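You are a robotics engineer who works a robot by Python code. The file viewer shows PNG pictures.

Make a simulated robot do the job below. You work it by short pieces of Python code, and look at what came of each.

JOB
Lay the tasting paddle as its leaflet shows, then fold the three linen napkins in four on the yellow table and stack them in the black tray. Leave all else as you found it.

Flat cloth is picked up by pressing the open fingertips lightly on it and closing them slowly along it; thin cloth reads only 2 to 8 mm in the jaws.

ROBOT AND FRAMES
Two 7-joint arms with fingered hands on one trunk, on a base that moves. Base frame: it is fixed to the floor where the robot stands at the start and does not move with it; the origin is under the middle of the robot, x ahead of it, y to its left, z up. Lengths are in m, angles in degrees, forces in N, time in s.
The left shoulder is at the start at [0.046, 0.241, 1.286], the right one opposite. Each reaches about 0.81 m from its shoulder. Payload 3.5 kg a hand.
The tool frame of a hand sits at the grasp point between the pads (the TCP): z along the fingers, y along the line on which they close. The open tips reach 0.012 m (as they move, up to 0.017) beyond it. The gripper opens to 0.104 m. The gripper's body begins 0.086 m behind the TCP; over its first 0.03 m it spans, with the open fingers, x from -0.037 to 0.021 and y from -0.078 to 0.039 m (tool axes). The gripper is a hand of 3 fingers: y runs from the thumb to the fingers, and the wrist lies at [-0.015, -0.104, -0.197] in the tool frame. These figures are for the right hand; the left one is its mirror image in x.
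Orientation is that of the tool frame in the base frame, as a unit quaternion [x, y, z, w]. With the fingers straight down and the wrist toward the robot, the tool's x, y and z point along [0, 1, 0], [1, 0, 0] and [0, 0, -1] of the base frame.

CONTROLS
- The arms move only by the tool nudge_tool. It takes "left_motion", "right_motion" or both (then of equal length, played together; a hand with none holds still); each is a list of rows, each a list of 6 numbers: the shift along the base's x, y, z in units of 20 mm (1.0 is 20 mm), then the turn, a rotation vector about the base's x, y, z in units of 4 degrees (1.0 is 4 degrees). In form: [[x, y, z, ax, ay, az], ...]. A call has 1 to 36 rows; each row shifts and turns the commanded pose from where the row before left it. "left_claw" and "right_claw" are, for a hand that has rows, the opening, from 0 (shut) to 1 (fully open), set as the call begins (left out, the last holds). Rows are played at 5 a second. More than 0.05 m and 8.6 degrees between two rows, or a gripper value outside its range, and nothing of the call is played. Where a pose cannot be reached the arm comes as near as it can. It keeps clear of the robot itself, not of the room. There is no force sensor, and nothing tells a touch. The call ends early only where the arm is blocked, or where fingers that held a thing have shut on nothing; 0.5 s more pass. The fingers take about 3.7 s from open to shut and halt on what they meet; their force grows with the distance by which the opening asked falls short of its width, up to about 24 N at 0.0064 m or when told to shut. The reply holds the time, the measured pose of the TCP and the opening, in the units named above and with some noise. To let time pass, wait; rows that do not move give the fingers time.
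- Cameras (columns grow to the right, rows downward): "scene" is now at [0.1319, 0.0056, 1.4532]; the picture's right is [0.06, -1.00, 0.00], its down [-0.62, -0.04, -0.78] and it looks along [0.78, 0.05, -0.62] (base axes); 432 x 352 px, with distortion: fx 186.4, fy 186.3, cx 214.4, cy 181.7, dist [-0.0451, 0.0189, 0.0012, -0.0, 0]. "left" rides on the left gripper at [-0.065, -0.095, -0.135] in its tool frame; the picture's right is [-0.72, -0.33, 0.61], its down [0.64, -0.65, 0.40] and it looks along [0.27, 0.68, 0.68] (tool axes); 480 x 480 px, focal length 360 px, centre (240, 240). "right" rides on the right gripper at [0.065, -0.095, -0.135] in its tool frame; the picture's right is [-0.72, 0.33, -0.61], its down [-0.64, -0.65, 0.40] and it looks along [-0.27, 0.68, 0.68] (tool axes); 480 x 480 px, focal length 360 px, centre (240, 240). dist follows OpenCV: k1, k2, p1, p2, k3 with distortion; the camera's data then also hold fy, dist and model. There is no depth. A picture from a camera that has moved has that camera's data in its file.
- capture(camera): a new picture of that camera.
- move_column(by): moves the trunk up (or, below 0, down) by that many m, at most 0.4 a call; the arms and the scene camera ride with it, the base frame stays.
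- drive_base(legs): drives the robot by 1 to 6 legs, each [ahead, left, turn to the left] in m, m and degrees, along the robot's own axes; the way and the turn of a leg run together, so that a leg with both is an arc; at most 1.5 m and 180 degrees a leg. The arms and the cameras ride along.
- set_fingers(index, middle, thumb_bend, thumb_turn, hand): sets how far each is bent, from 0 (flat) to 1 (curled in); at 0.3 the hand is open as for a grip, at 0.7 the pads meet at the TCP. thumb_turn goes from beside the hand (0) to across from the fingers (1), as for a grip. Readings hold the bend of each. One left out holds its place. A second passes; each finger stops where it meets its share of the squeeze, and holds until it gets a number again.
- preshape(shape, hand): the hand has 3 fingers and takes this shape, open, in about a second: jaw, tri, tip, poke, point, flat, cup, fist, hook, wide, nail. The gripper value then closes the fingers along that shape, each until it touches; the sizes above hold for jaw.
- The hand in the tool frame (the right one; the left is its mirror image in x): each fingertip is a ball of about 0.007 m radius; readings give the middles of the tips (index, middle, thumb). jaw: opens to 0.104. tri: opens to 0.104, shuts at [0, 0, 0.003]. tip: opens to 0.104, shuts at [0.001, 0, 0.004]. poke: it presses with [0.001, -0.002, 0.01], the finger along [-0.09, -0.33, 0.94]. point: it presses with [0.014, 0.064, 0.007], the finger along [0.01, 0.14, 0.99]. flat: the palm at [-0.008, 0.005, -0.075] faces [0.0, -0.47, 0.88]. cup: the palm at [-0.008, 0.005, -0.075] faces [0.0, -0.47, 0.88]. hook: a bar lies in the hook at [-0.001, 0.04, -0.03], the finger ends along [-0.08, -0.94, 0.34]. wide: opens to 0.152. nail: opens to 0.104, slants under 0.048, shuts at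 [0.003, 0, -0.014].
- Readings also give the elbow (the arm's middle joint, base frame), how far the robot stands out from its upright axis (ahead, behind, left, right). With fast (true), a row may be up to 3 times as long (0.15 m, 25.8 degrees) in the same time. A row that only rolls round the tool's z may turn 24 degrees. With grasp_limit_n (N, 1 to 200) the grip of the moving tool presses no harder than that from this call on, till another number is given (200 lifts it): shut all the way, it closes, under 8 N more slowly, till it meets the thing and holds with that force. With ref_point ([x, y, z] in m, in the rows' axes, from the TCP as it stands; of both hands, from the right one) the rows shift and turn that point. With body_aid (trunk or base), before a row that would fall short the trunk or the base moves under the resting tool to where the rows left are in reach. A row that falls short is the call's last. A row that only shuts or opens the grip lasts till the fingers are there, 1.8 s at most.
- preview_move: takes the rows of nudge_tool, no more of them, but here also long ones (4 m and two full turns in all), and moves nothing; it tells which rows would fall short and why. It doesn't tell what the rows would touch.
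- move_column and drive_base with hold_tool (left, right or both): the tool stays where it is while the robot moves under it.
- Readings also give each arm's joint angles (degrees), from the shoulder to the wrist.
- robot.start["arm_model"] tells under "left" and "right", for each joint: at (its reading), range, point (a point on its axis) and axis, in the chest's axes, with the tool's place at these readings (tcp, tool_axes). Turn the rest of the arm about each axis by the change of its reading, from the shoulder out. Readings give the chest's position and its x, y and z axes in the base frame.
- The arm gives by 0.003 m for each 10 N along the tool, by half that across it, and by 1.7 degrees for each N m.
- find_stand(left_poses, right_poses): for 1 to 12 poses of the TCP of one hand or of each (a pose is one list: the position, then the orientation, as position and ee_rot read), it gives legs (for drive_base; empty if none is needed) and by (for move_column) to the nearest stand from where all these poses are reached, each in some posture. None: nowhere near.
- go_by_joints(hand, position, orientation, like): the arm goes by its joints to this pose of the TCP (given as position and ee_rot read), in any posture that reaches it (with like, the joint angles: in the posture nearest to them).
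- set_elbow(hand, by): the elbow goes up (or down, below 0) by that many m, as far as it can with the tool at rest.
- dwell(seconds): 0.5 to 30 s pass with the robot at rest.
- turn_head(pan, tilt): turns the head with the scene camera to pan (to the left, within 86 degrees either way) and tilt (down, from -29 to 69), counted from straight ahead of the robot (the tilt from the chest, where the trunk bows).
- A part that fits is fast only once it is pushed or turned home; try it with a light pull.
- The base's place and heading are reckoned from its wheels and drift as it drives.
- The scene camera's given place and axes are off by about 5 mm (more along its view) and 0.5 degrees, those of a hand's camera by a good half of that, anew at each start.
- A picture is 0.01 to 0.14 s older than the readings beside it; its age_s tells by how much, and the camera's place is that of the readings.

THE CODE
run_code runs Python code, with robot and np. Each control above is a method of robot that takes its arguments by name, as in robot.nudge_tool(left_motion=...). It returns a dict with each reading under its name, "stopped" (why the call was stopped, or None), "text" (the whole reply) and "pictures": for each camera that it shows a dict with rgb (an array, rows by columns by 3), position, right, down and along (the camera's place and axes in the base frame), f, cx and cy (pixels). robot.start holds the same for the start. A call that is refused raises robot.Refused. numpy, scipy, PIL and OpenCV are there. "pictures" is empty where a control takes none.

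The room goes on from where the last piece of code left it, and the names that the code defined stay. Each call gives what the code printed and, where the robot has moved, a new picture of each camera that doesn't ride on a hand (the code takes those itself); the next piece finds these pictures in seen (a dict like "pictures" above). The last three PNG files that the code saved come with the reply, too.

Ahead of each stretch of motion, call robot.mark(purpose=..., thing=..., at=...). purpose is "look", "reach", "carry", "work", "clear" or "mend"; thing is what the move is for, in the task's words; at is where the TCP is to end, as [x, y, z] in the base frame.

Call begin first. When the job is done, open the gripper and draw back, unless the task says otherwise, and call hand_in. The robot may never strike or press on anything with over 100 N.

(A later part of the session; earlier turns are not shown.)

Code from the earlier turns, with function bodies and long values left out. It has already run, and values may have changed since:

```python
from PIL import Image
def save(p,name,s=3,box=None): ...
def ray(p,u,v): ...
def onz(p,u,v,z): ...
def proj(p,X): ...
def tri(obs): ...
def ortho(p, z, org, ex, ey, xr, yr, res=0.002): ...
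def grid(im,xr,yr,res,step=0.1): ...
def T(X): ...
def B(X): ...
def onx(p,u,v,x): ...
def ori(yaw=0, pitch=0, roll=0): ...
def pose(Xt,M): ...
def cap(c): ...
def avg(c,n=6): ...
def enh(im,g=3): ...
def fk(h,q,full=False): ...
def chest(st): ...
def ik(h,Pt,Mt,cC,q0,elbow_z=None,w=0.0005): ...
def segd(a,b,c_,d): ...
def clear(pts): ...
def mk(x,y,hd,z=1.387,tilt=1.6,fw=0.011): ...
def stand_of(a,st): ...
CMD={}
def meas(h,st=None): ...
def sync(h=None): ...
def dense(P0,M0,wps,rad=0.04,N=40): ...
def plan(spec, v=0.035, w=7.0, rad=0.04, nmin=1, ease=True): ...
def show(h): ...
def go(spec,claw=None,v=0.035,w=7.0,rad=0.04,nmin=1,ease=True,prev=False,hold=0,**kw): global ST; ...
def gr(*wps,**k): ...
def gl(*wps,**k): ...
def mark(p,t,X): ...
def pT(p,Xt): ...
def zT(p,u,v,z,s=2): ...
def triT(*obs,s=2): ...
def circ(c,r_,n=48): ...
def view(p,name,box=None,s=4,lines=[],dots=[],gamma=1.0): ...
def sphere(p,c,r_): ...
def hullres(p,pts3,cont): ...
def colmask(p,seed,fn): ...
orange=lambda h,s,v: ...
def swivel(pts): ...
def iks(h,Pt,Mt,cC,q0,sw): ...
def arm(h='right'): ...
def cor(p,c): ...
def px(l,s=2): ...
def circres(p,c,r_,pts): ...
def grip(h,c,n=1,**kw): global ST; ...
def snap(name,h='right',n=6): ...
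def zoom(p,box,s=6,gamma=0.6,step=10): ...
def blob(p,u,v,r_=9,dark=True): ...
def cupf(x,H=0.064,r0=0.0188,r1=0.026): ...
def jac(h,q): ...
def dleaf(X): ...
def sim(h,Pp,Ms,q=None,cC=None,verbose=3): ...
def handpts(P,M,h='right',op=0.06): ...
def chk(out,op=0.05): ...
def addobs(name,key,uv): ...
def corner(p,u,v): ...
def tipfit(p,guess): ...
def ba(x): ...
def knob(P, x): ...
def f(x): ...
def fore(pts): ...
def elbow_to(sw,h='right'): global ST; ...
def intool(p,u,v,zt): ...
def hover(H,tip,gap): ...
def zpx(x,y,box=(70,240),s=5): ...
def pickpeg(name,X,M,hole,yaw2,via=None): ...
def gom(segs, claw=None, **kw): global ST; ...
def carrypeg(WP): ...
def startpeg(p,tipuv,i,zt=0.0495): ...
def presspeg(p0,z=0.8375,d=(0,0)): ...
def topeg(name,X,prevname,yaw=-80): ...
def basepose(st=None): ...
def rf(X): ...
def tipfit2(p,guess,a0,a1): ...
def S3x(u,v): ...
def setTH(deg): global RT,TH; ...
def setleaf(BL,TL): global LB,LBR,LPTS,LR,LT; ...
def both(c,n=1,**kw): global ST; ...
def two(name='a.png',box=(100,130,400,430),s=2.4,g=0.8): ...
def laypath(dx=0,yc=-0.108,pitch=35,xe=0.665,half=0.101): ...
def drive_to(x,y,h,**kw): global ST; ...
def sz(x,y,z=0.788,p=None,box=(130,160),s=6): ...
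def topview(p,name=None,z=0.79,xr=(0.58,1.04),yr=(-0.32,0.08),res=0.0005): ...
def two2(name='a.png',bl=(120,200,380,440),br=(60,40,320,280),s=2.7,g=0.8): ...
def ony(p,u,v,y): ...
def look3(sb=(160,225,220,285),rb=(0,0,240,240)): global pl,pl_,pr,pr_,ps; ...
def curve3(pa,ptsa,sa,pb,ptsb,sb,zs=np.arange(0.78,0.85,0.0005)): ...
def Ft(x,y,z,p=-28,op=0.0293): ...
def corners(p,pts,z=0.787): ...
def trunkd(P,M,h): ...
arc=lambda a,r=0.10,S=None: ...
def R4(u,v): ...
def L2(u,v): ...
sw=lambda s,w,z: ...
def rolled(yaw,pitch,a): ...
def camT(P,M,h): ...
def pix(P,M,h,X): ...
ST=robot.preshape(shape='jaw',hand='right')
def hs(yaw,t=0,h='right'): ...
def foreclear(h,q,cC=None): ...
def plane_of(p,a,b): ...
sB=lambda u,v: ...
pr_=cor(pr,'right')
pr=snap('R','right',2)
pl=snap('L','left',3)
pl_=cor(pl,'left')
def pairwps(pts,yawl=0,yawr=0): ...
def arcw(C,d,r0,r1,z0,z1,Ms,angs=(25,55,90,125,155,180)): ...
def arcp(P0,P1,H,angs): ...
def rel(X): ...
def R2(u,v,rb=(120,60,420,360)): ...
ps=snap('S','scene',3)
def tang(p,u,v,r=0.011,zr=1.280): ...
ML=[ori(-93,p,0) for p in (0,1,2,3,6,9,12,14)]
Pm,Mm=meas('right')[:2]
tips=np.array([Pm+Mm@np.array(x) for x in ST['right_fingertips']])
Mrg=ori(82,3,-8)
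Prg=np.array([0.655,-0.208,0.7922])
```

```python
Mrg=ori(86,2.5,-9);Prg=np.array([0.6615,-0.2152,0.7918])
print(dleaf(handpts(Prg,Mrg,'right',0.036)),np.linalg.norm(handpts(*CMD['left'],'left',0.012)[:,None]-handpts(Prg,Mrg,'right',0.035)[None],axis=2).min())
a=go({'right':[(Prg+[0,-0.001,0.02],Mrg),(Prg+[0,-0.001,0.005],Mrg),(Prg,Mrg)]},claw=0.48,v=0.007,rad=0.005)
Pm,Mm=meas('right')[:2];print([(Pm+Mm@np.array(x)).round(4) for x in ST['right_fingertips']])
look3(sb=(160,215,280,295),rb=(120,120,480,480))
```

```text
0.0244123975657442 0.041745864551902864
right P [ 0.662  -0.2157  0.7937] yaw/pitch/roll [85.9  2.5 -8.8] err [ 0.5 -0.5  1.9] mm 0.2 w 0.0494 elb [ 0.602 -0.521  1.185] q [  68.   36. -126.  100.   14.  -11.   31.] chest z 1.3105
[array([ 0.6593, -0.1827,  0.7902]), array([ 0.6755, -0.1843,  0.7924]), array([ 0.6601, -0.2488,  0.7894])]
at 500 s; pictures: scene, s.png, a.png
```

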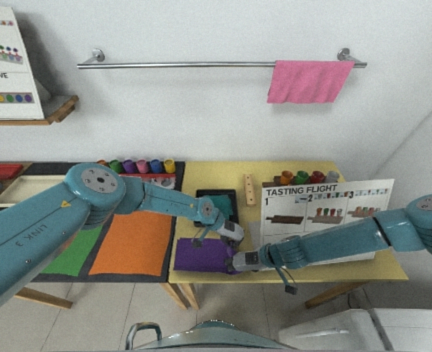

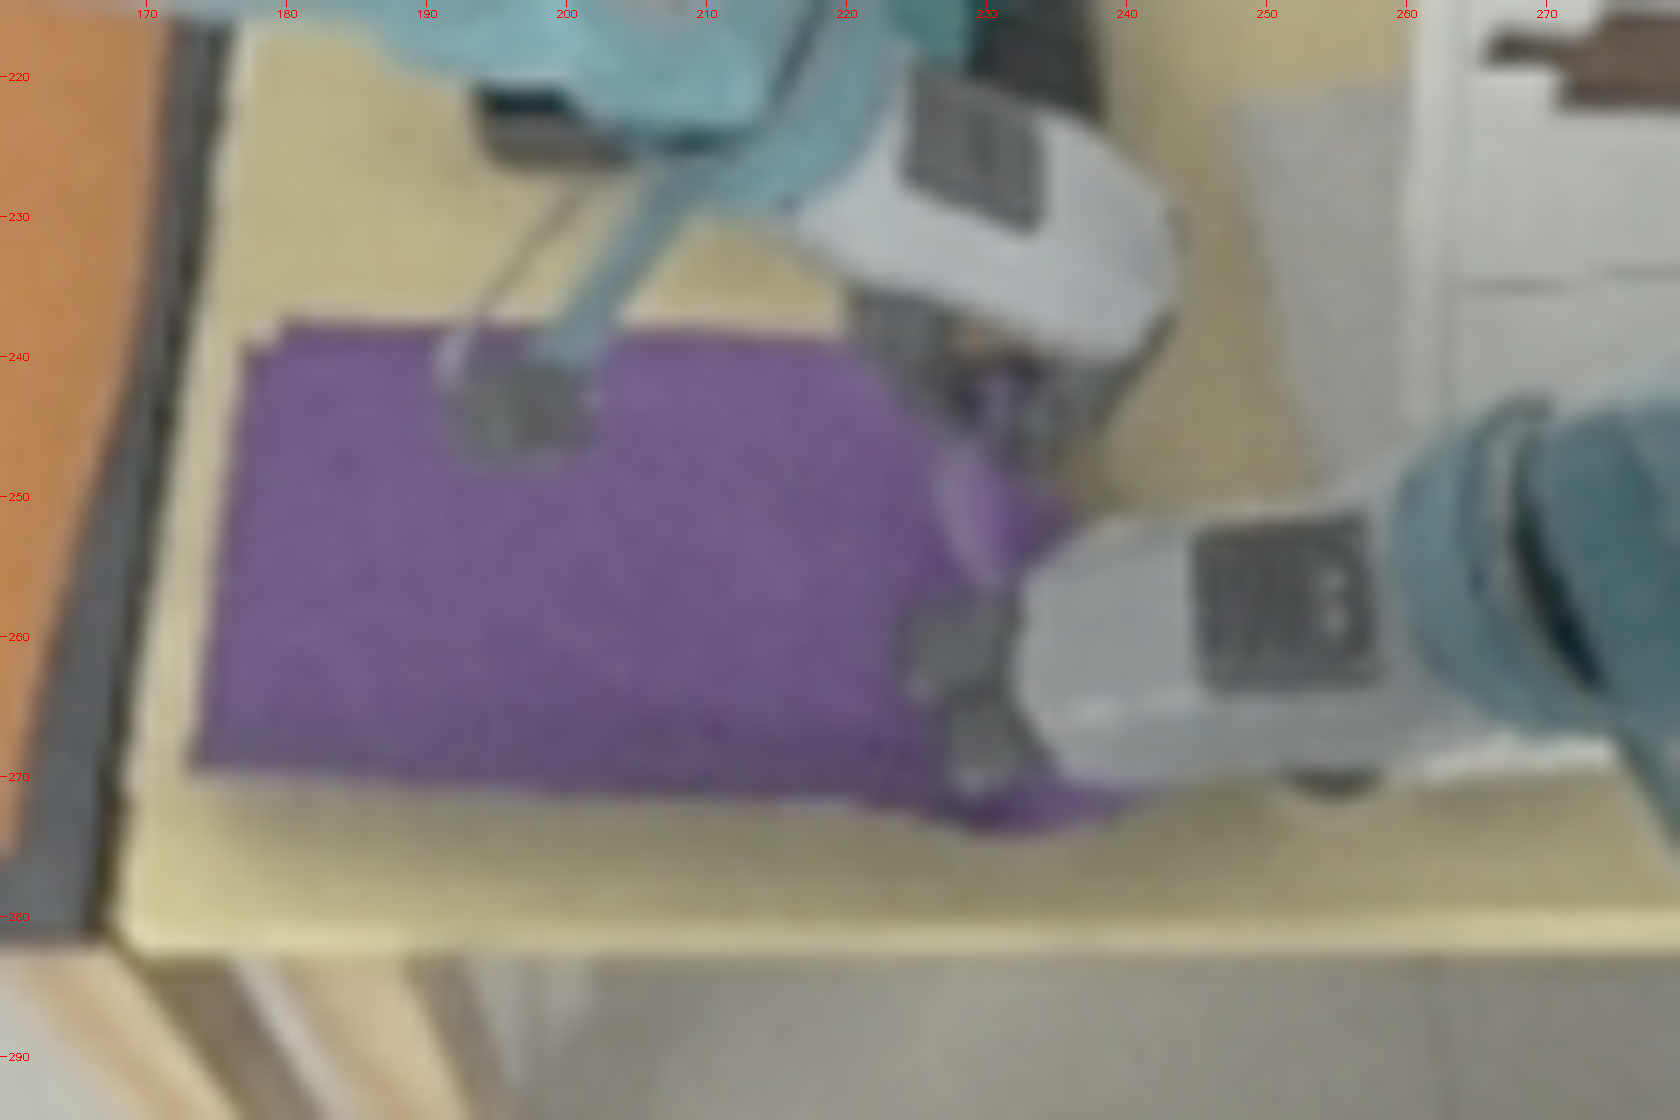

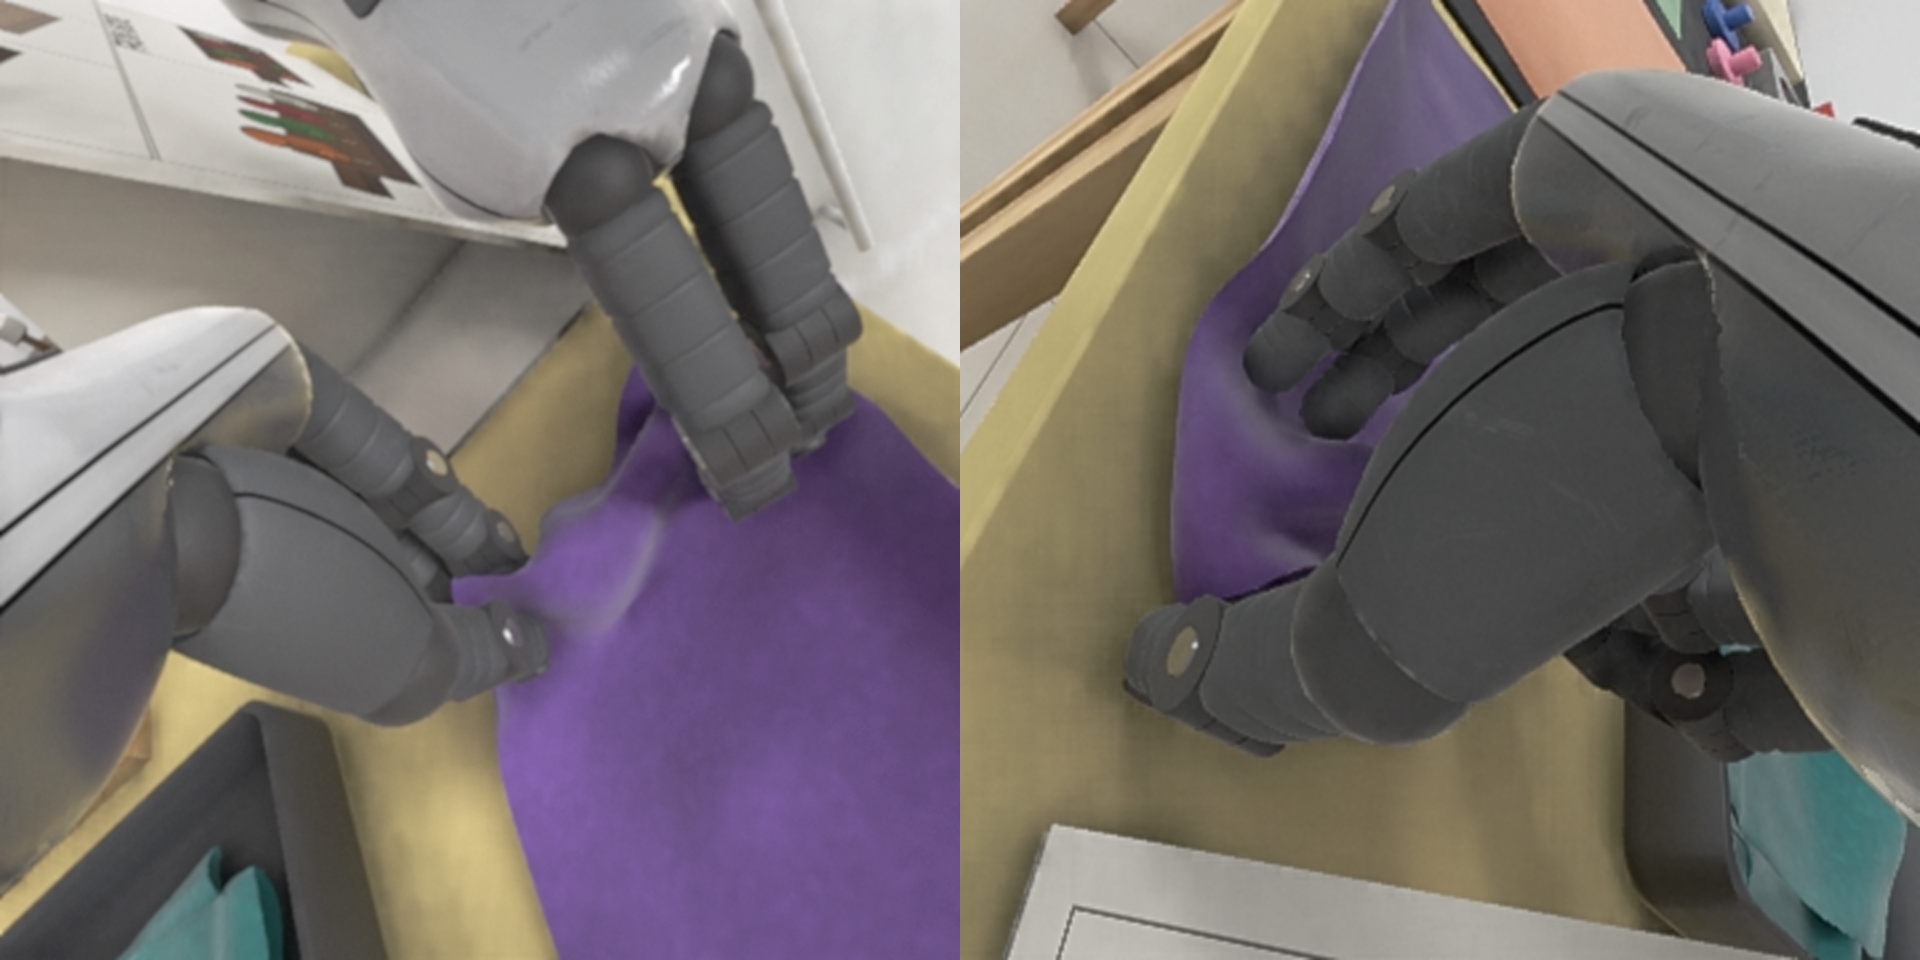

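```python
yr2=Mrg[:,1].copy();yr2[2]=0
a=go({'right':[(Prg+0.020*yr2+[0.001,0,-0.0003],Mrg)]},v=0.0024,ease=False,claw=0,grasp_limit_n=18,hold=2)
Pm,Mm=meas('right')[:2];print([(Pm+Mm@np.array(x)).round(4) for x in ST['right_fingertips']])
look3(sb=(160,215,280,295),rb=(120,120,480,480))
```

```text
right P [ 0.6648 -0.1964  0.7938] yaw/pitch/roll [85.9  2.2 -8.8] err [ 1.  -1.1  2.3] mm 0.3 w 0.0 elb [ 0.609 -0.506  1.181] q [  68.   32. -126.   99.   16.  -13.   32.] chest z 1.3104
[array([ 0.6594, -0.1942,  0.7892]), array([ 0.6768, -0.1957,  0.7908]), array([ 0.6651, -0.2096,  0.7903])]
at 503 s; pictures: scene, s.png, a.png
```

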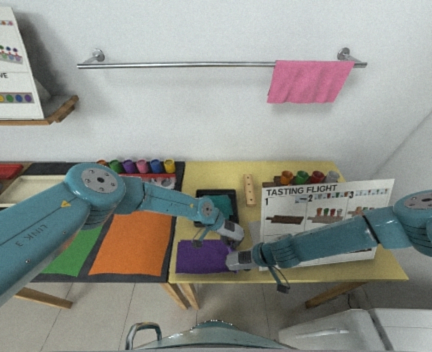

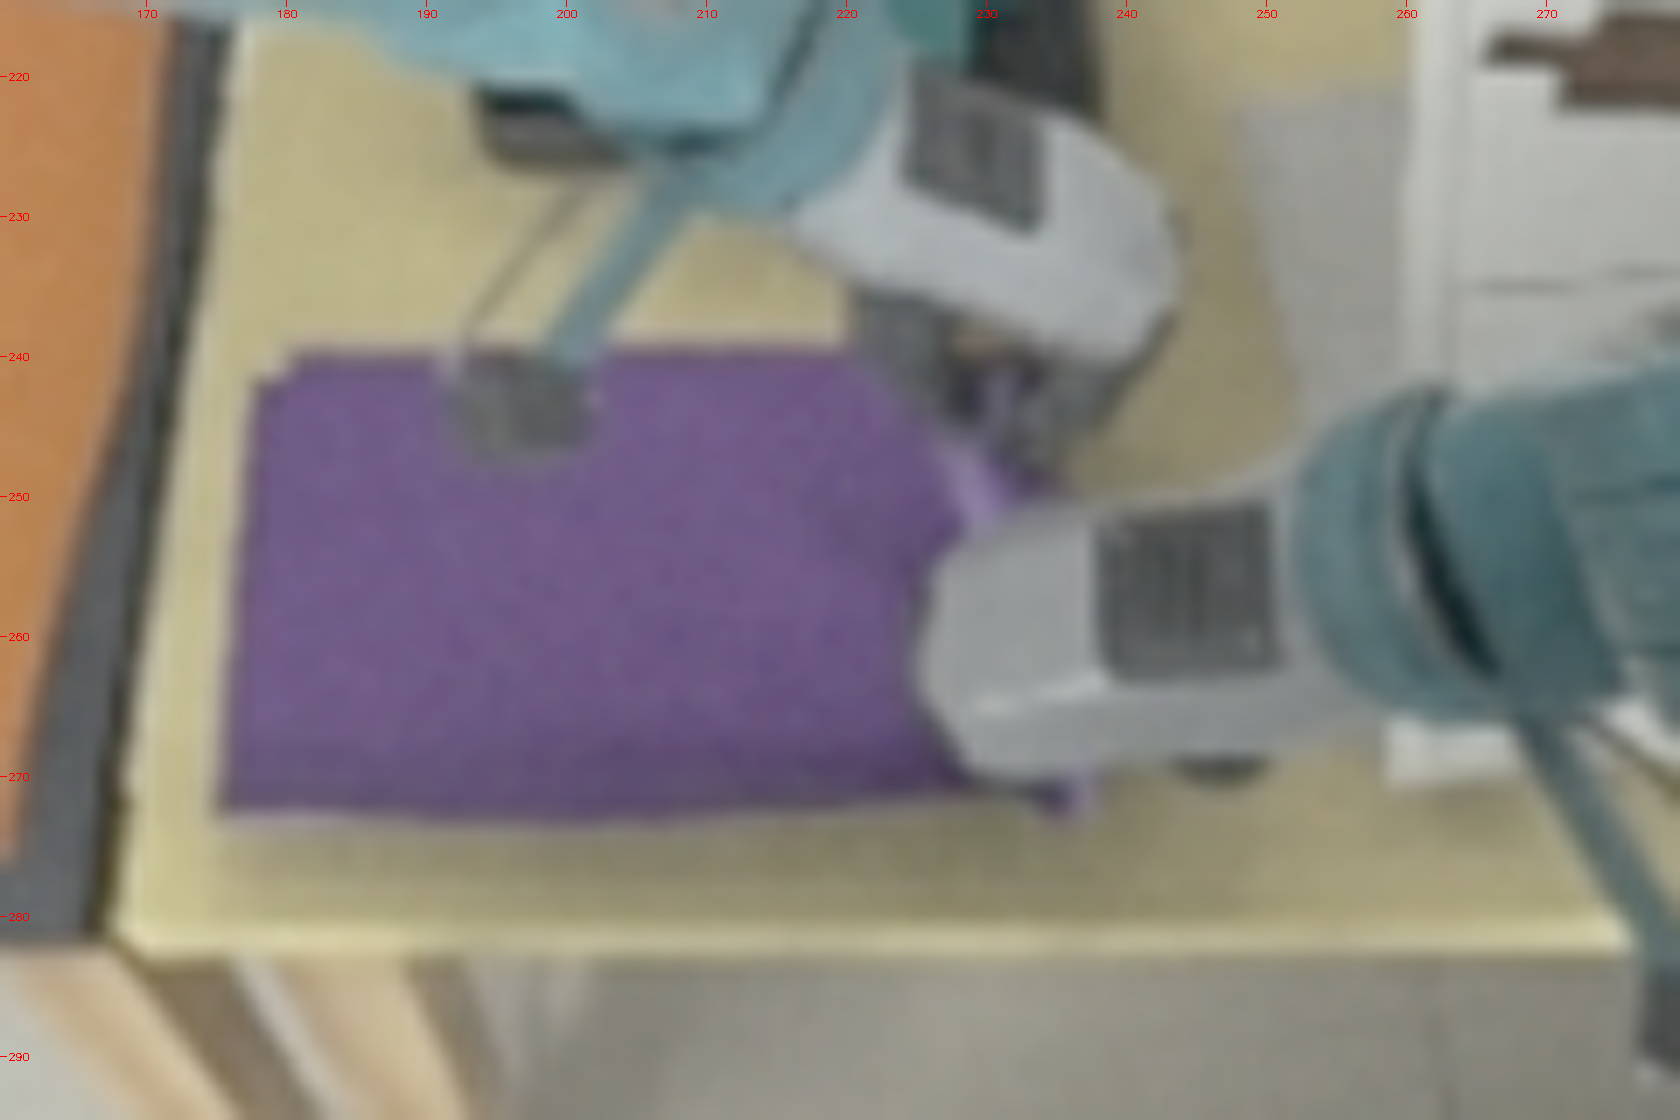

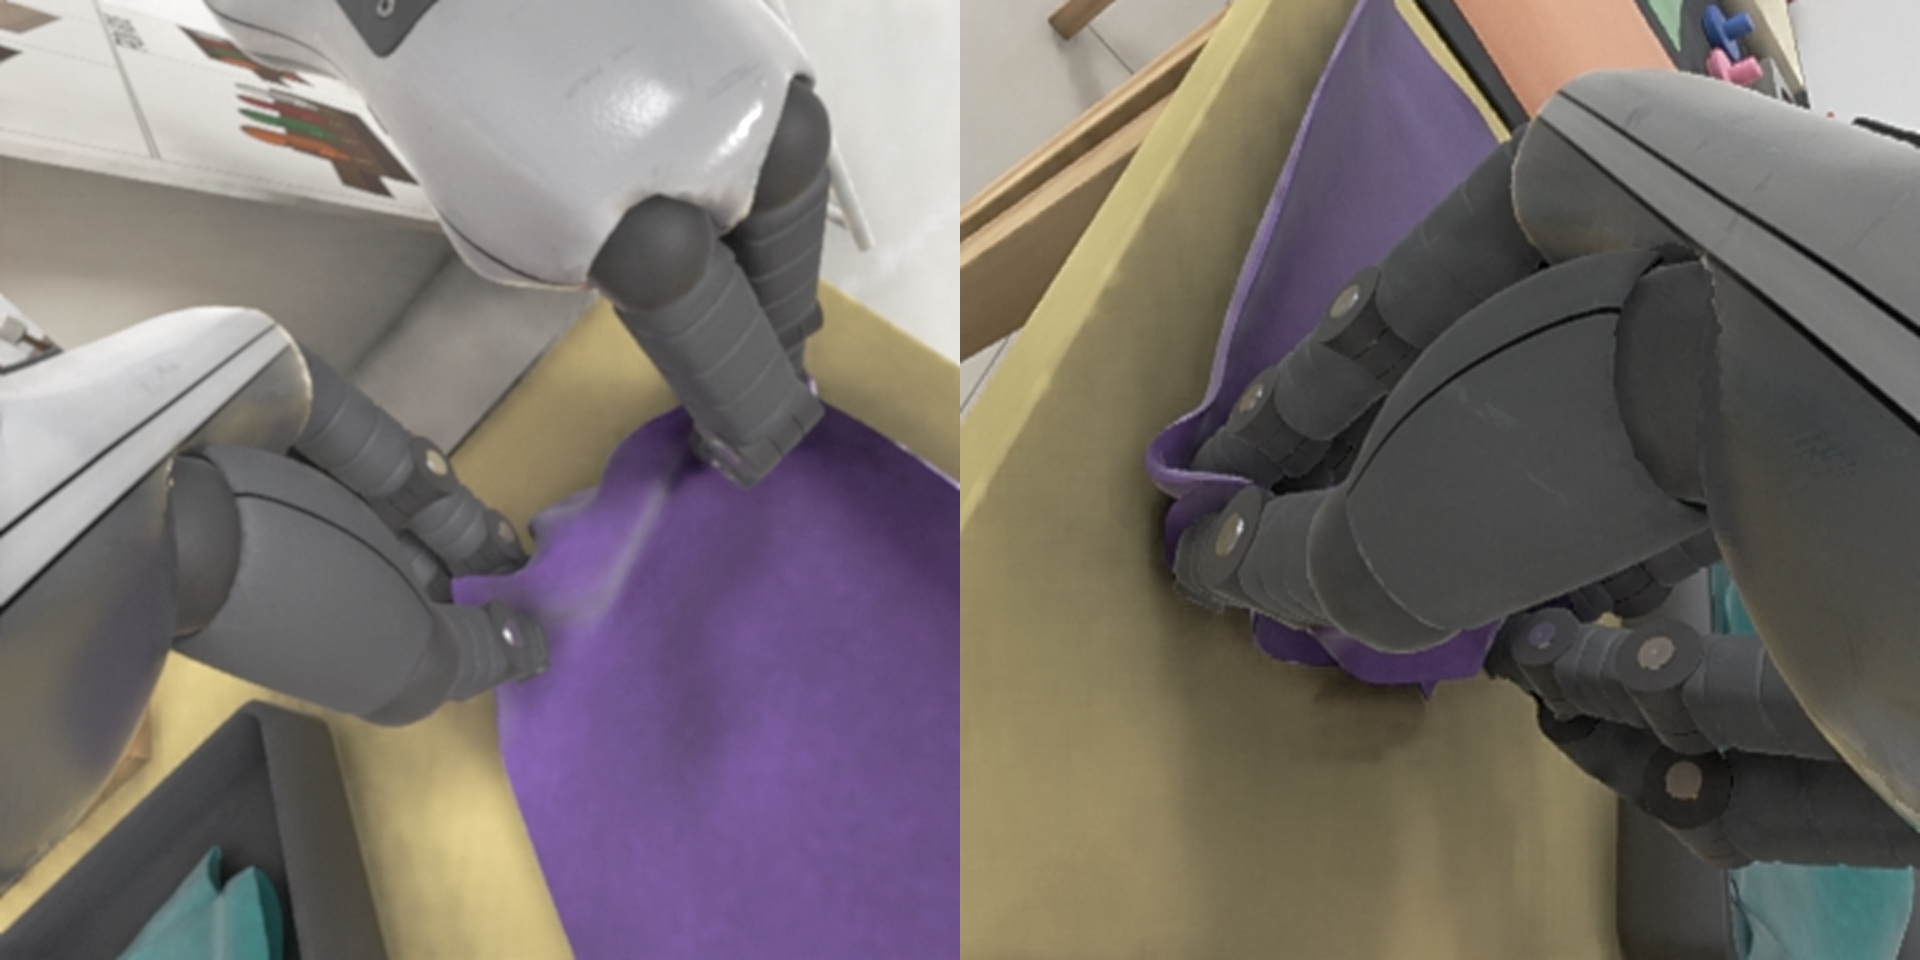

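```python
for nm,(u,v) in {'FL':(215,812),'BL1':(290,352),'BL2':(253,380),'Fm':(600,825),'Bm':(700,348)}.items():
    print(nm,T(onz(ps,160+u/14-0.5,215+v/14-0.5,0.788)).round(4))
AL=arcp((0.7395,-0.184,0.800),(0.744,-0.046,0.806),0.062,(20,45,70,90,115,140,160,180))
AR=arcp((0.664,-0.195,0.796),(0.661,-0.029,0.807),0.072,(20,45,70,90,115,140,160,180))
ML=[ori(y,p,0) for y,p in ((-93,0),(-93,1),(-92,2),(-92,3),(-91,6),(-90,9),(-90,12),(-90,14))]
MR=[ori(y,p,-9) for y,p in ((86,2),(86,2),(86,1),(86,0),(86,-1),(86,-2),(86,-3),(86,-4))]
spec={'left':list(zip(AL,ML)),'right':list(zip(AR,MR))}
out=go(spec,v=0.013,rad=0.015,prev=True)
print('hh',np.round([np.linalg.norm(handpts(a,b,'left',0.012)[:,None]-handpts(c,d_,'right',0.012)[None],axis=2).min() for a,b,c,d_ in zip(out['left'][1],out['left'][2],out['right'][1],out['right'][2])],3))
mark('work','purple napkin: second fold',AL[-1])
a=go({'left':list(zip(AL[:4],ML[:4])),'right':list(zip(AR[:4],MR[:4]))},v=0.013,rad=0.015)
look3(sb=(160,215,280,295),rb=(0,0,480,480))
```

```text
FL [0.6457 0.0102 0.788 ]
BL1 [0.7643 0.0051 0.788 ]
BL2 [0.7563 0.0143 0.788 ]
Fm [ 0.6425 -0.0836  0.788 ]
Bm [ 0.7649 -0.1066  0.788 ]
20 every row is in reach
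left fingertips at the last pose, as now bent (base frame): [[0.636, 0.374, 0.804], [0.648, 0.387, 0.803], [0.635, 0.388, 0.802]]
right fingertips at the last pose, as now bent (base frame): [[0.558, 0.349, 0.803], [0.568, 0.355, 0.803], [0.57, 0.339, 0.804]]
hh [0.036 0.037 0.038 0.038 0.038 0.038 0.037 0.036 0.035 0.035 0.034 0.034 0.034 0.034 0.034 0.034 0.034 0.035 0.035 0.035 0.035]
left P [ 0.7412 -0.1165  0.8652] yaw/pitch/roll [-92.    2.8   0.1] err [-0.6 -1.5  0.2] mm 0.3 w 0.0 elb [0.67  0.178 1.251] q [  86.   16. -131.   83.  -36.   15.  108.] chest z 1.3094
right P [ 0.6634 -0.1133  0.8736] yaw/pitch/roll [86.3  0.3 -9. ] err [ 0.9 -1.3  0.1] mm 0.4 w 0.0 elb [ 0.655 -0.448  1.228] q [  81.   20. -125.  109.   27.  -27.   38.] chest z 1.3094
at 508 s; pictures: scene, s.png, a.png
```

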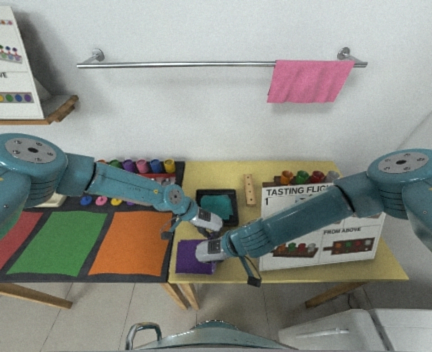

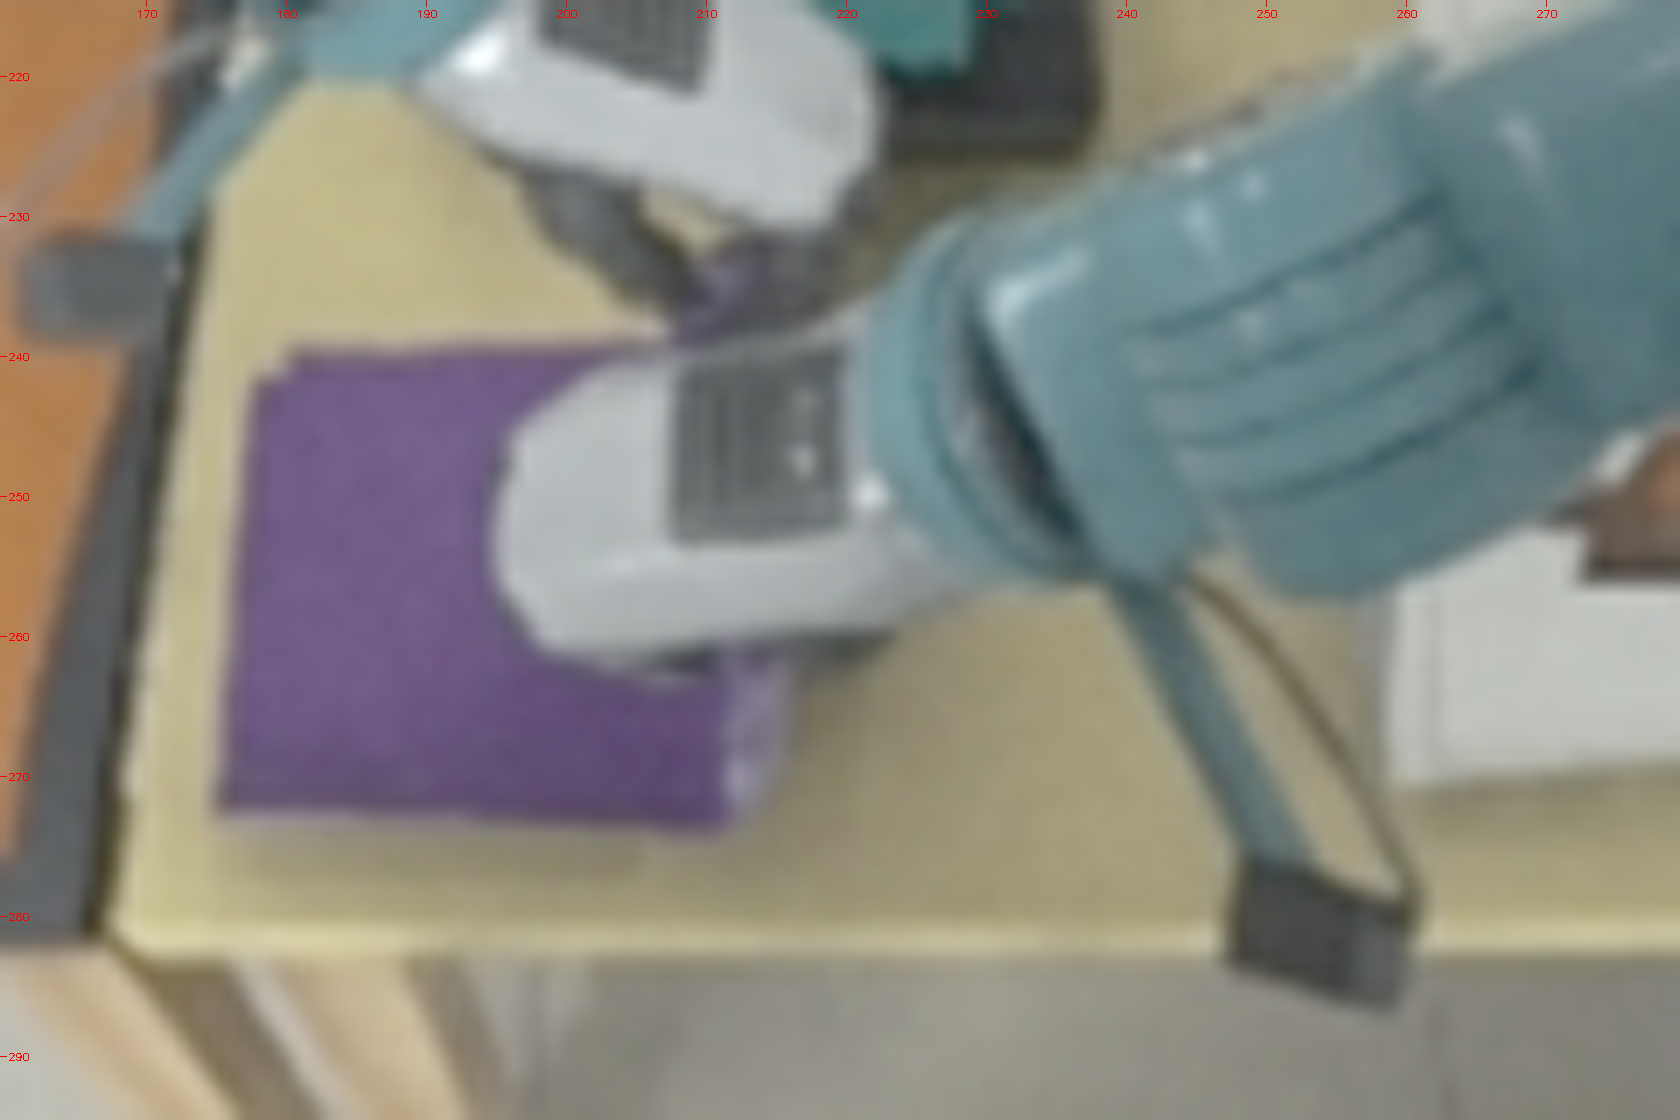

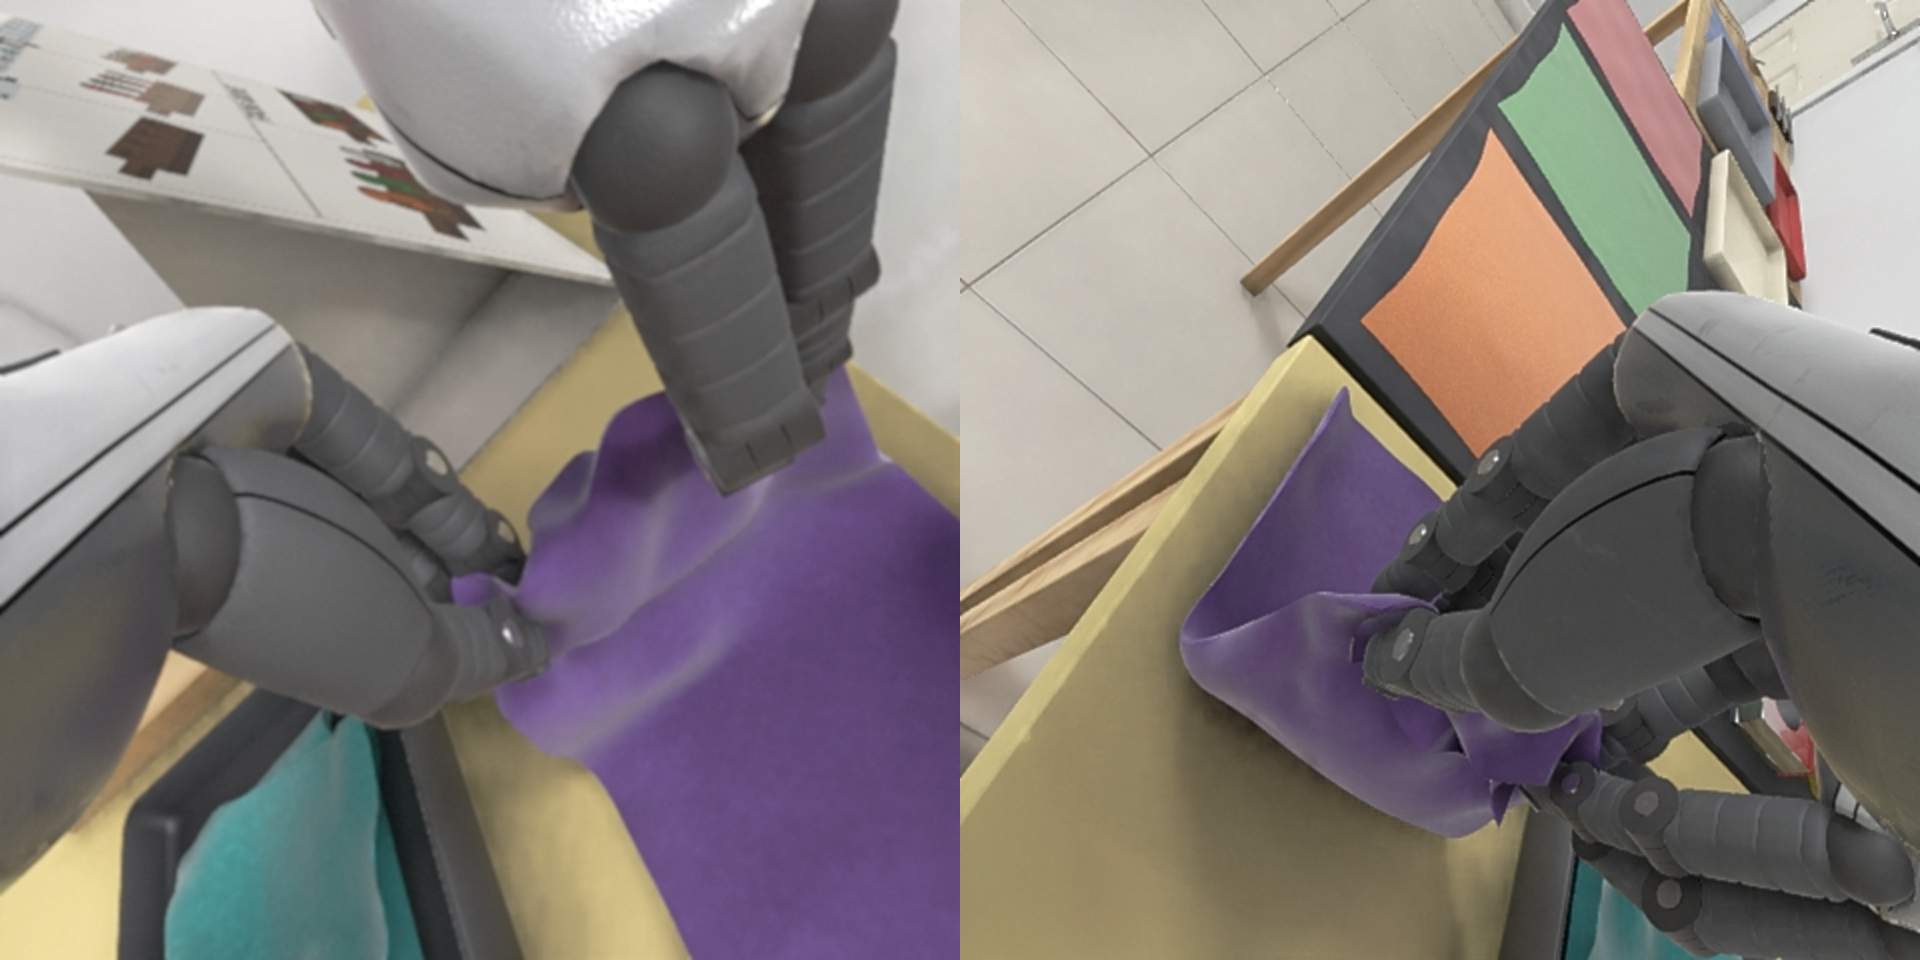

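```python
a=go({'left':list(zip(AL[4:],ML[4:])),'right':list(zip(AR[4:],MR[4:]))},v=0.013,rad=0.015)
look3(sb=(150,205,250,295),rb=(0,0,480,480))
```

```text
left P [ 0.7437 -0.0471  0.8065] yaw/pitch/roll [-90.   13.8  -0.1] err [-0.3 -1.1  0.5] mm 0.2 w 0.0 elb [0.603 0.248 1.154] q [  60.   31. -105.   70.  -35.   30.   79.] chest z 1.3104
right P [ 0.6621 -0.0304  0.8068] yaw/pitch/roll [86.  -3.8 -8.8] err [ 1.1 -1.4 -0.2] mm 0.2 w 0.0 elb [ 0.639 -0.358  1.158] q [  66.    4. -118.   85.   37.  -31.   25.] chest z 1.3104
at 513 s; pictures: scene, s.png, a.png
```

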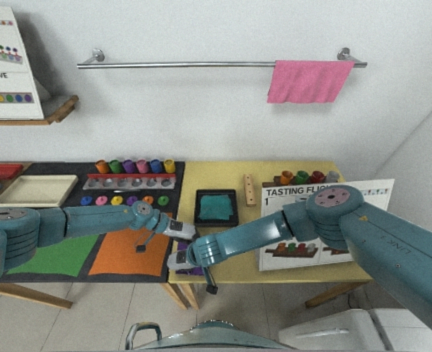

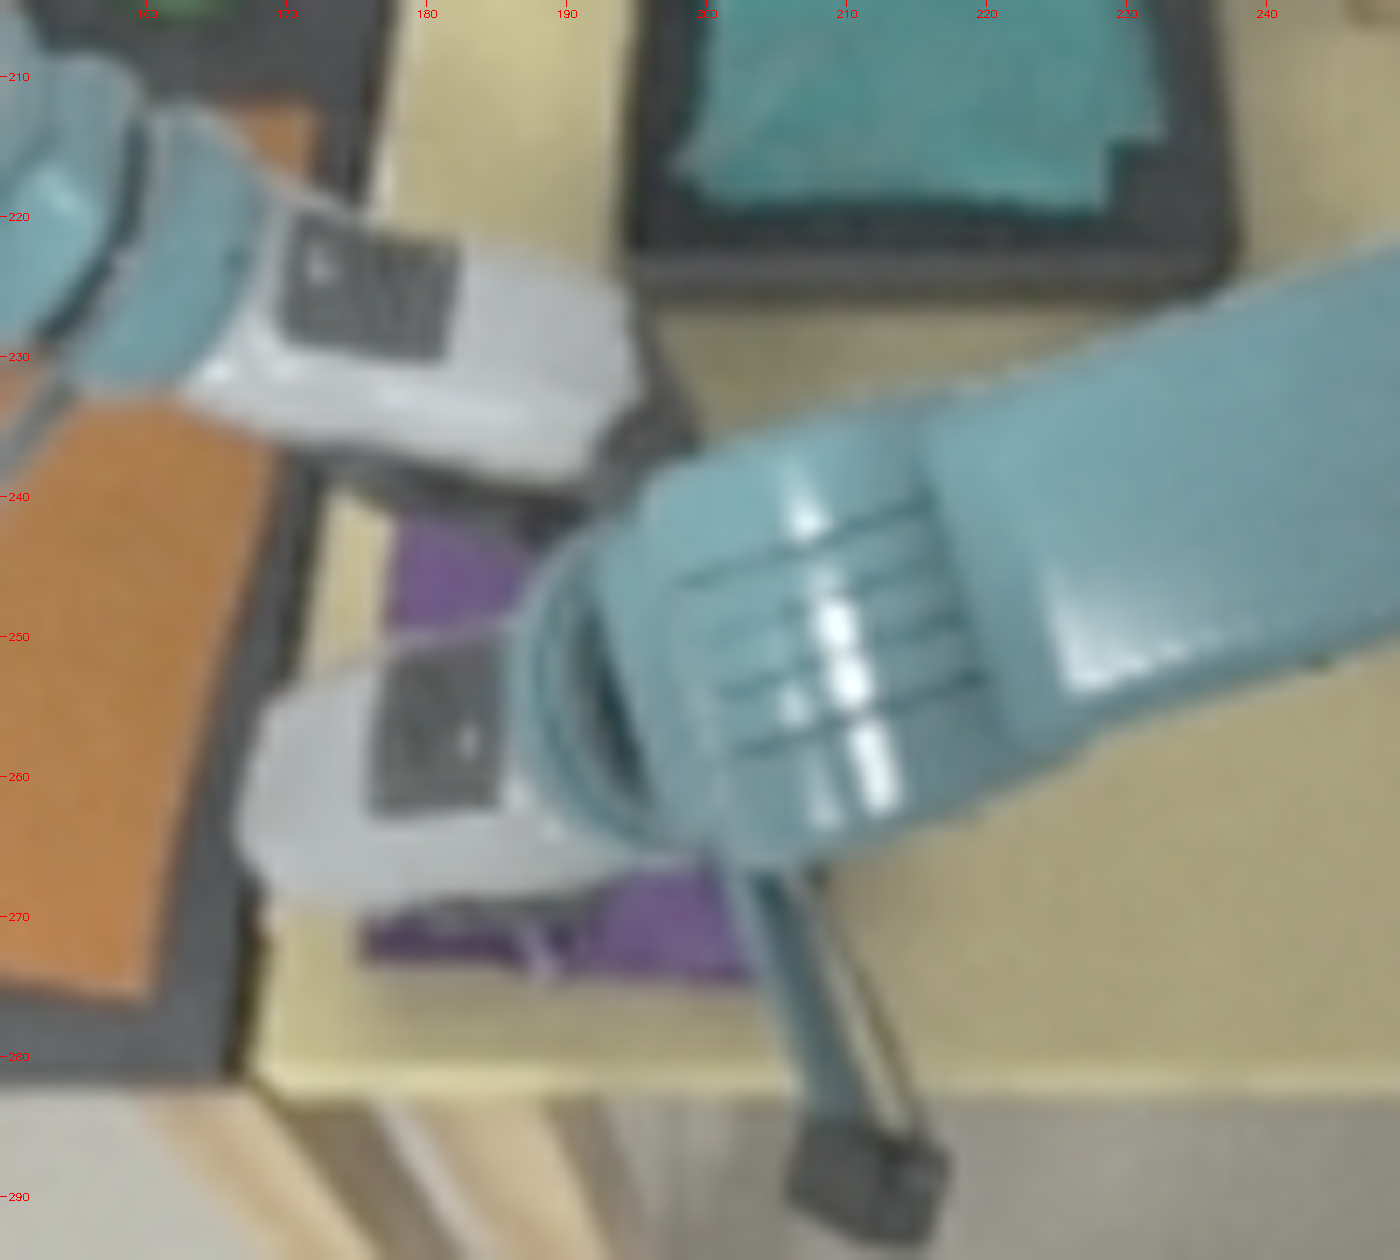

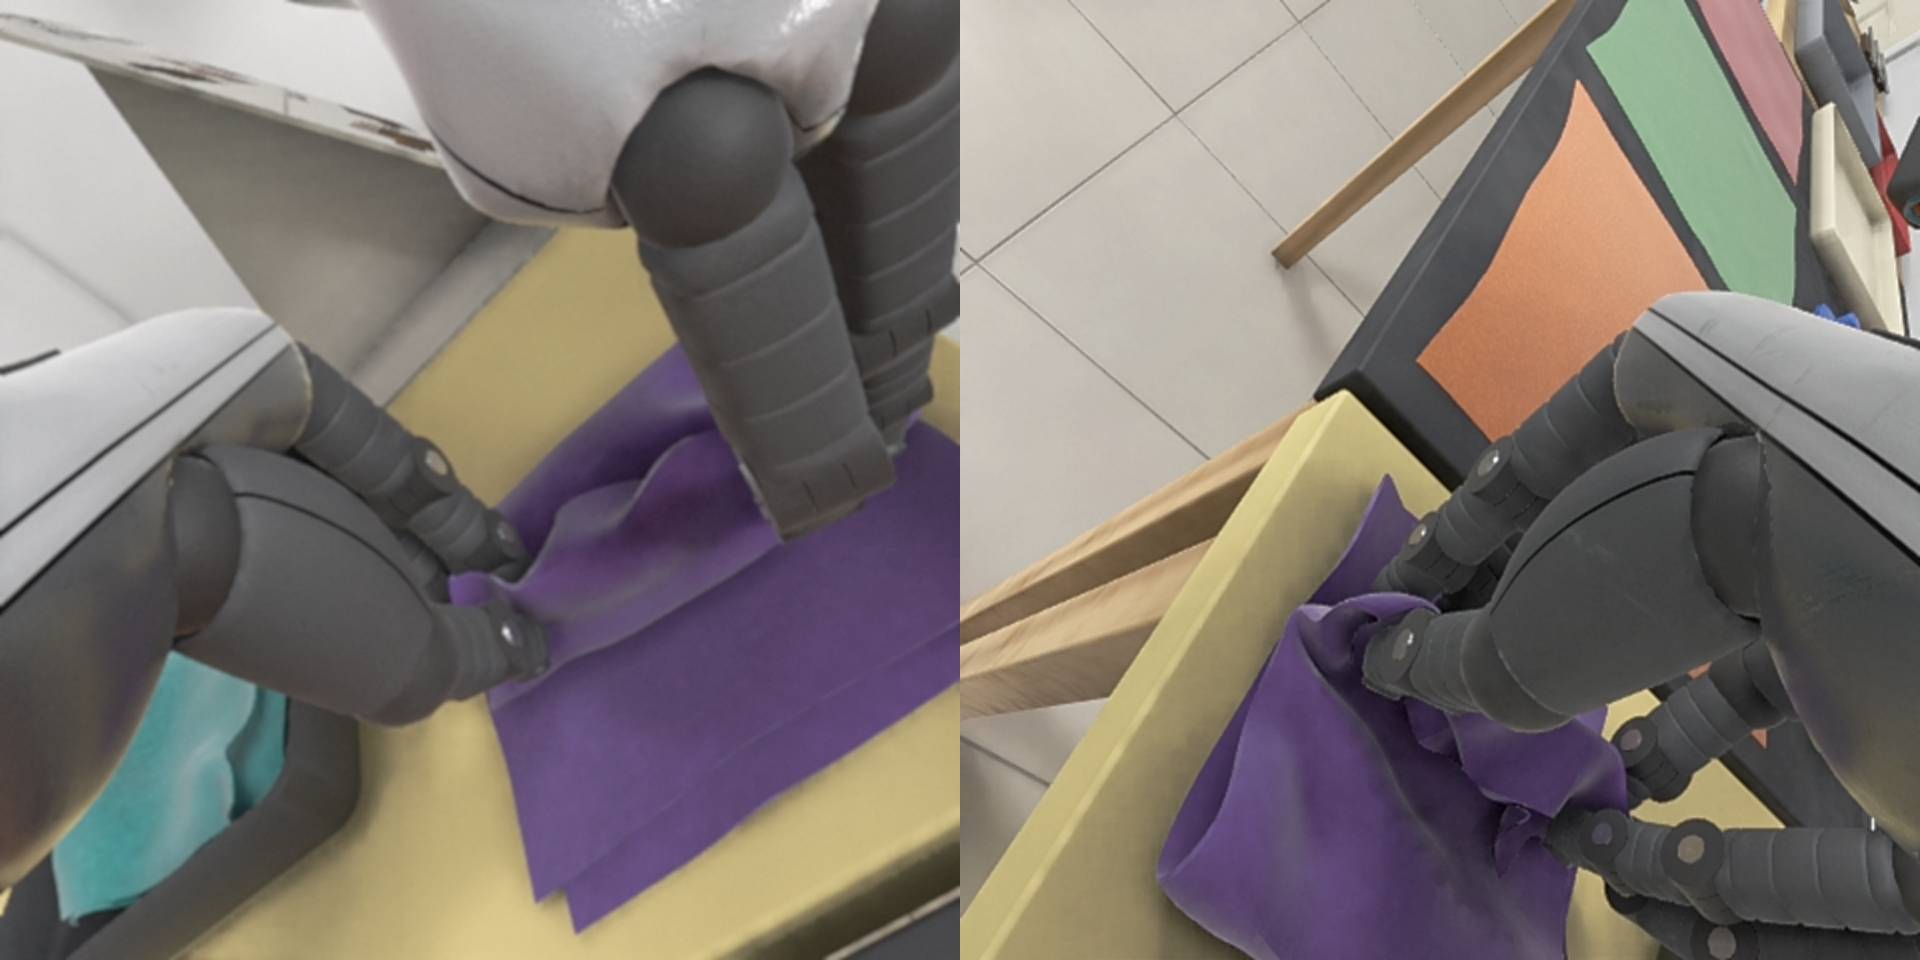

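```python
Pl,Ml=CMD['left'];Pr,Mr=CMD['right']
mark('clear','purple napkin',(0.745,0.0,0.875))
M1=ori(-90,0,0);M2=ori(-90,-4,0);M3=ori(86,4,-9)
a=gom([({'left':[(Pl+[0.0,0.013,0.002],M1)],'right':[(Pr+[0.001,0.008,0.0],M3)]},dict(v=0.002,w=2.2,ease=False)),
       ({'left':[(Pl+[0.001,0.074,0.002],M2)],'right':[(Pr+[0.001,0.062,0.002],M3)]},dict(v=0.007,ease=False)),
       ({'left':[(Pl+[0.001,0.086,0.025],M2),(np.array([0.735,0.0,0.875]),ori(-91,0,0))],'right':[(Pr+[-0.003,0.07,0.03],M3),(np.array([0.63,-0.03,0.885]),ori(75,4,-8))]},dict(v=0.02,rad=0.02,ease=False)),
       ({'left':[(np.array([0.72,-0.04,0.865]),ori(-91,0,0))],'right':[(np.array([0.63,-0.19,0.895]),ori(38,2,-5))]},dict(v=0.03,w=7))],claw={'left':0.36,'right':0.35})
look3(sb=(150,205,250,295),rb=(0,0,480,480))
```

```text
left P [ 0.7201 -0.0417  0.8656] yaw/pitch/roll [-90.8  -0.3   0.2] err [ 0.1 -1.7  0.6] mm 0.4 w 0.0381 elb [0.658 0.231 1.272] q [  90.   26. -137.   94.  -43.   12.  111.] chest z 1.309
right P [ 0.6305 -0.1919  0.8951] yaw/pitch/roll [38.   1.9 -5. ] err [ 0.5 -1.9  0.1] mm 0.1 w 0.0362 elb [ 0.543 -0.537  1.125] q [ 47.  40. -97. 131.   3. -71.  61.] chest z 1.309
at 519 s; pictures: scene, s.png, a.png
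```

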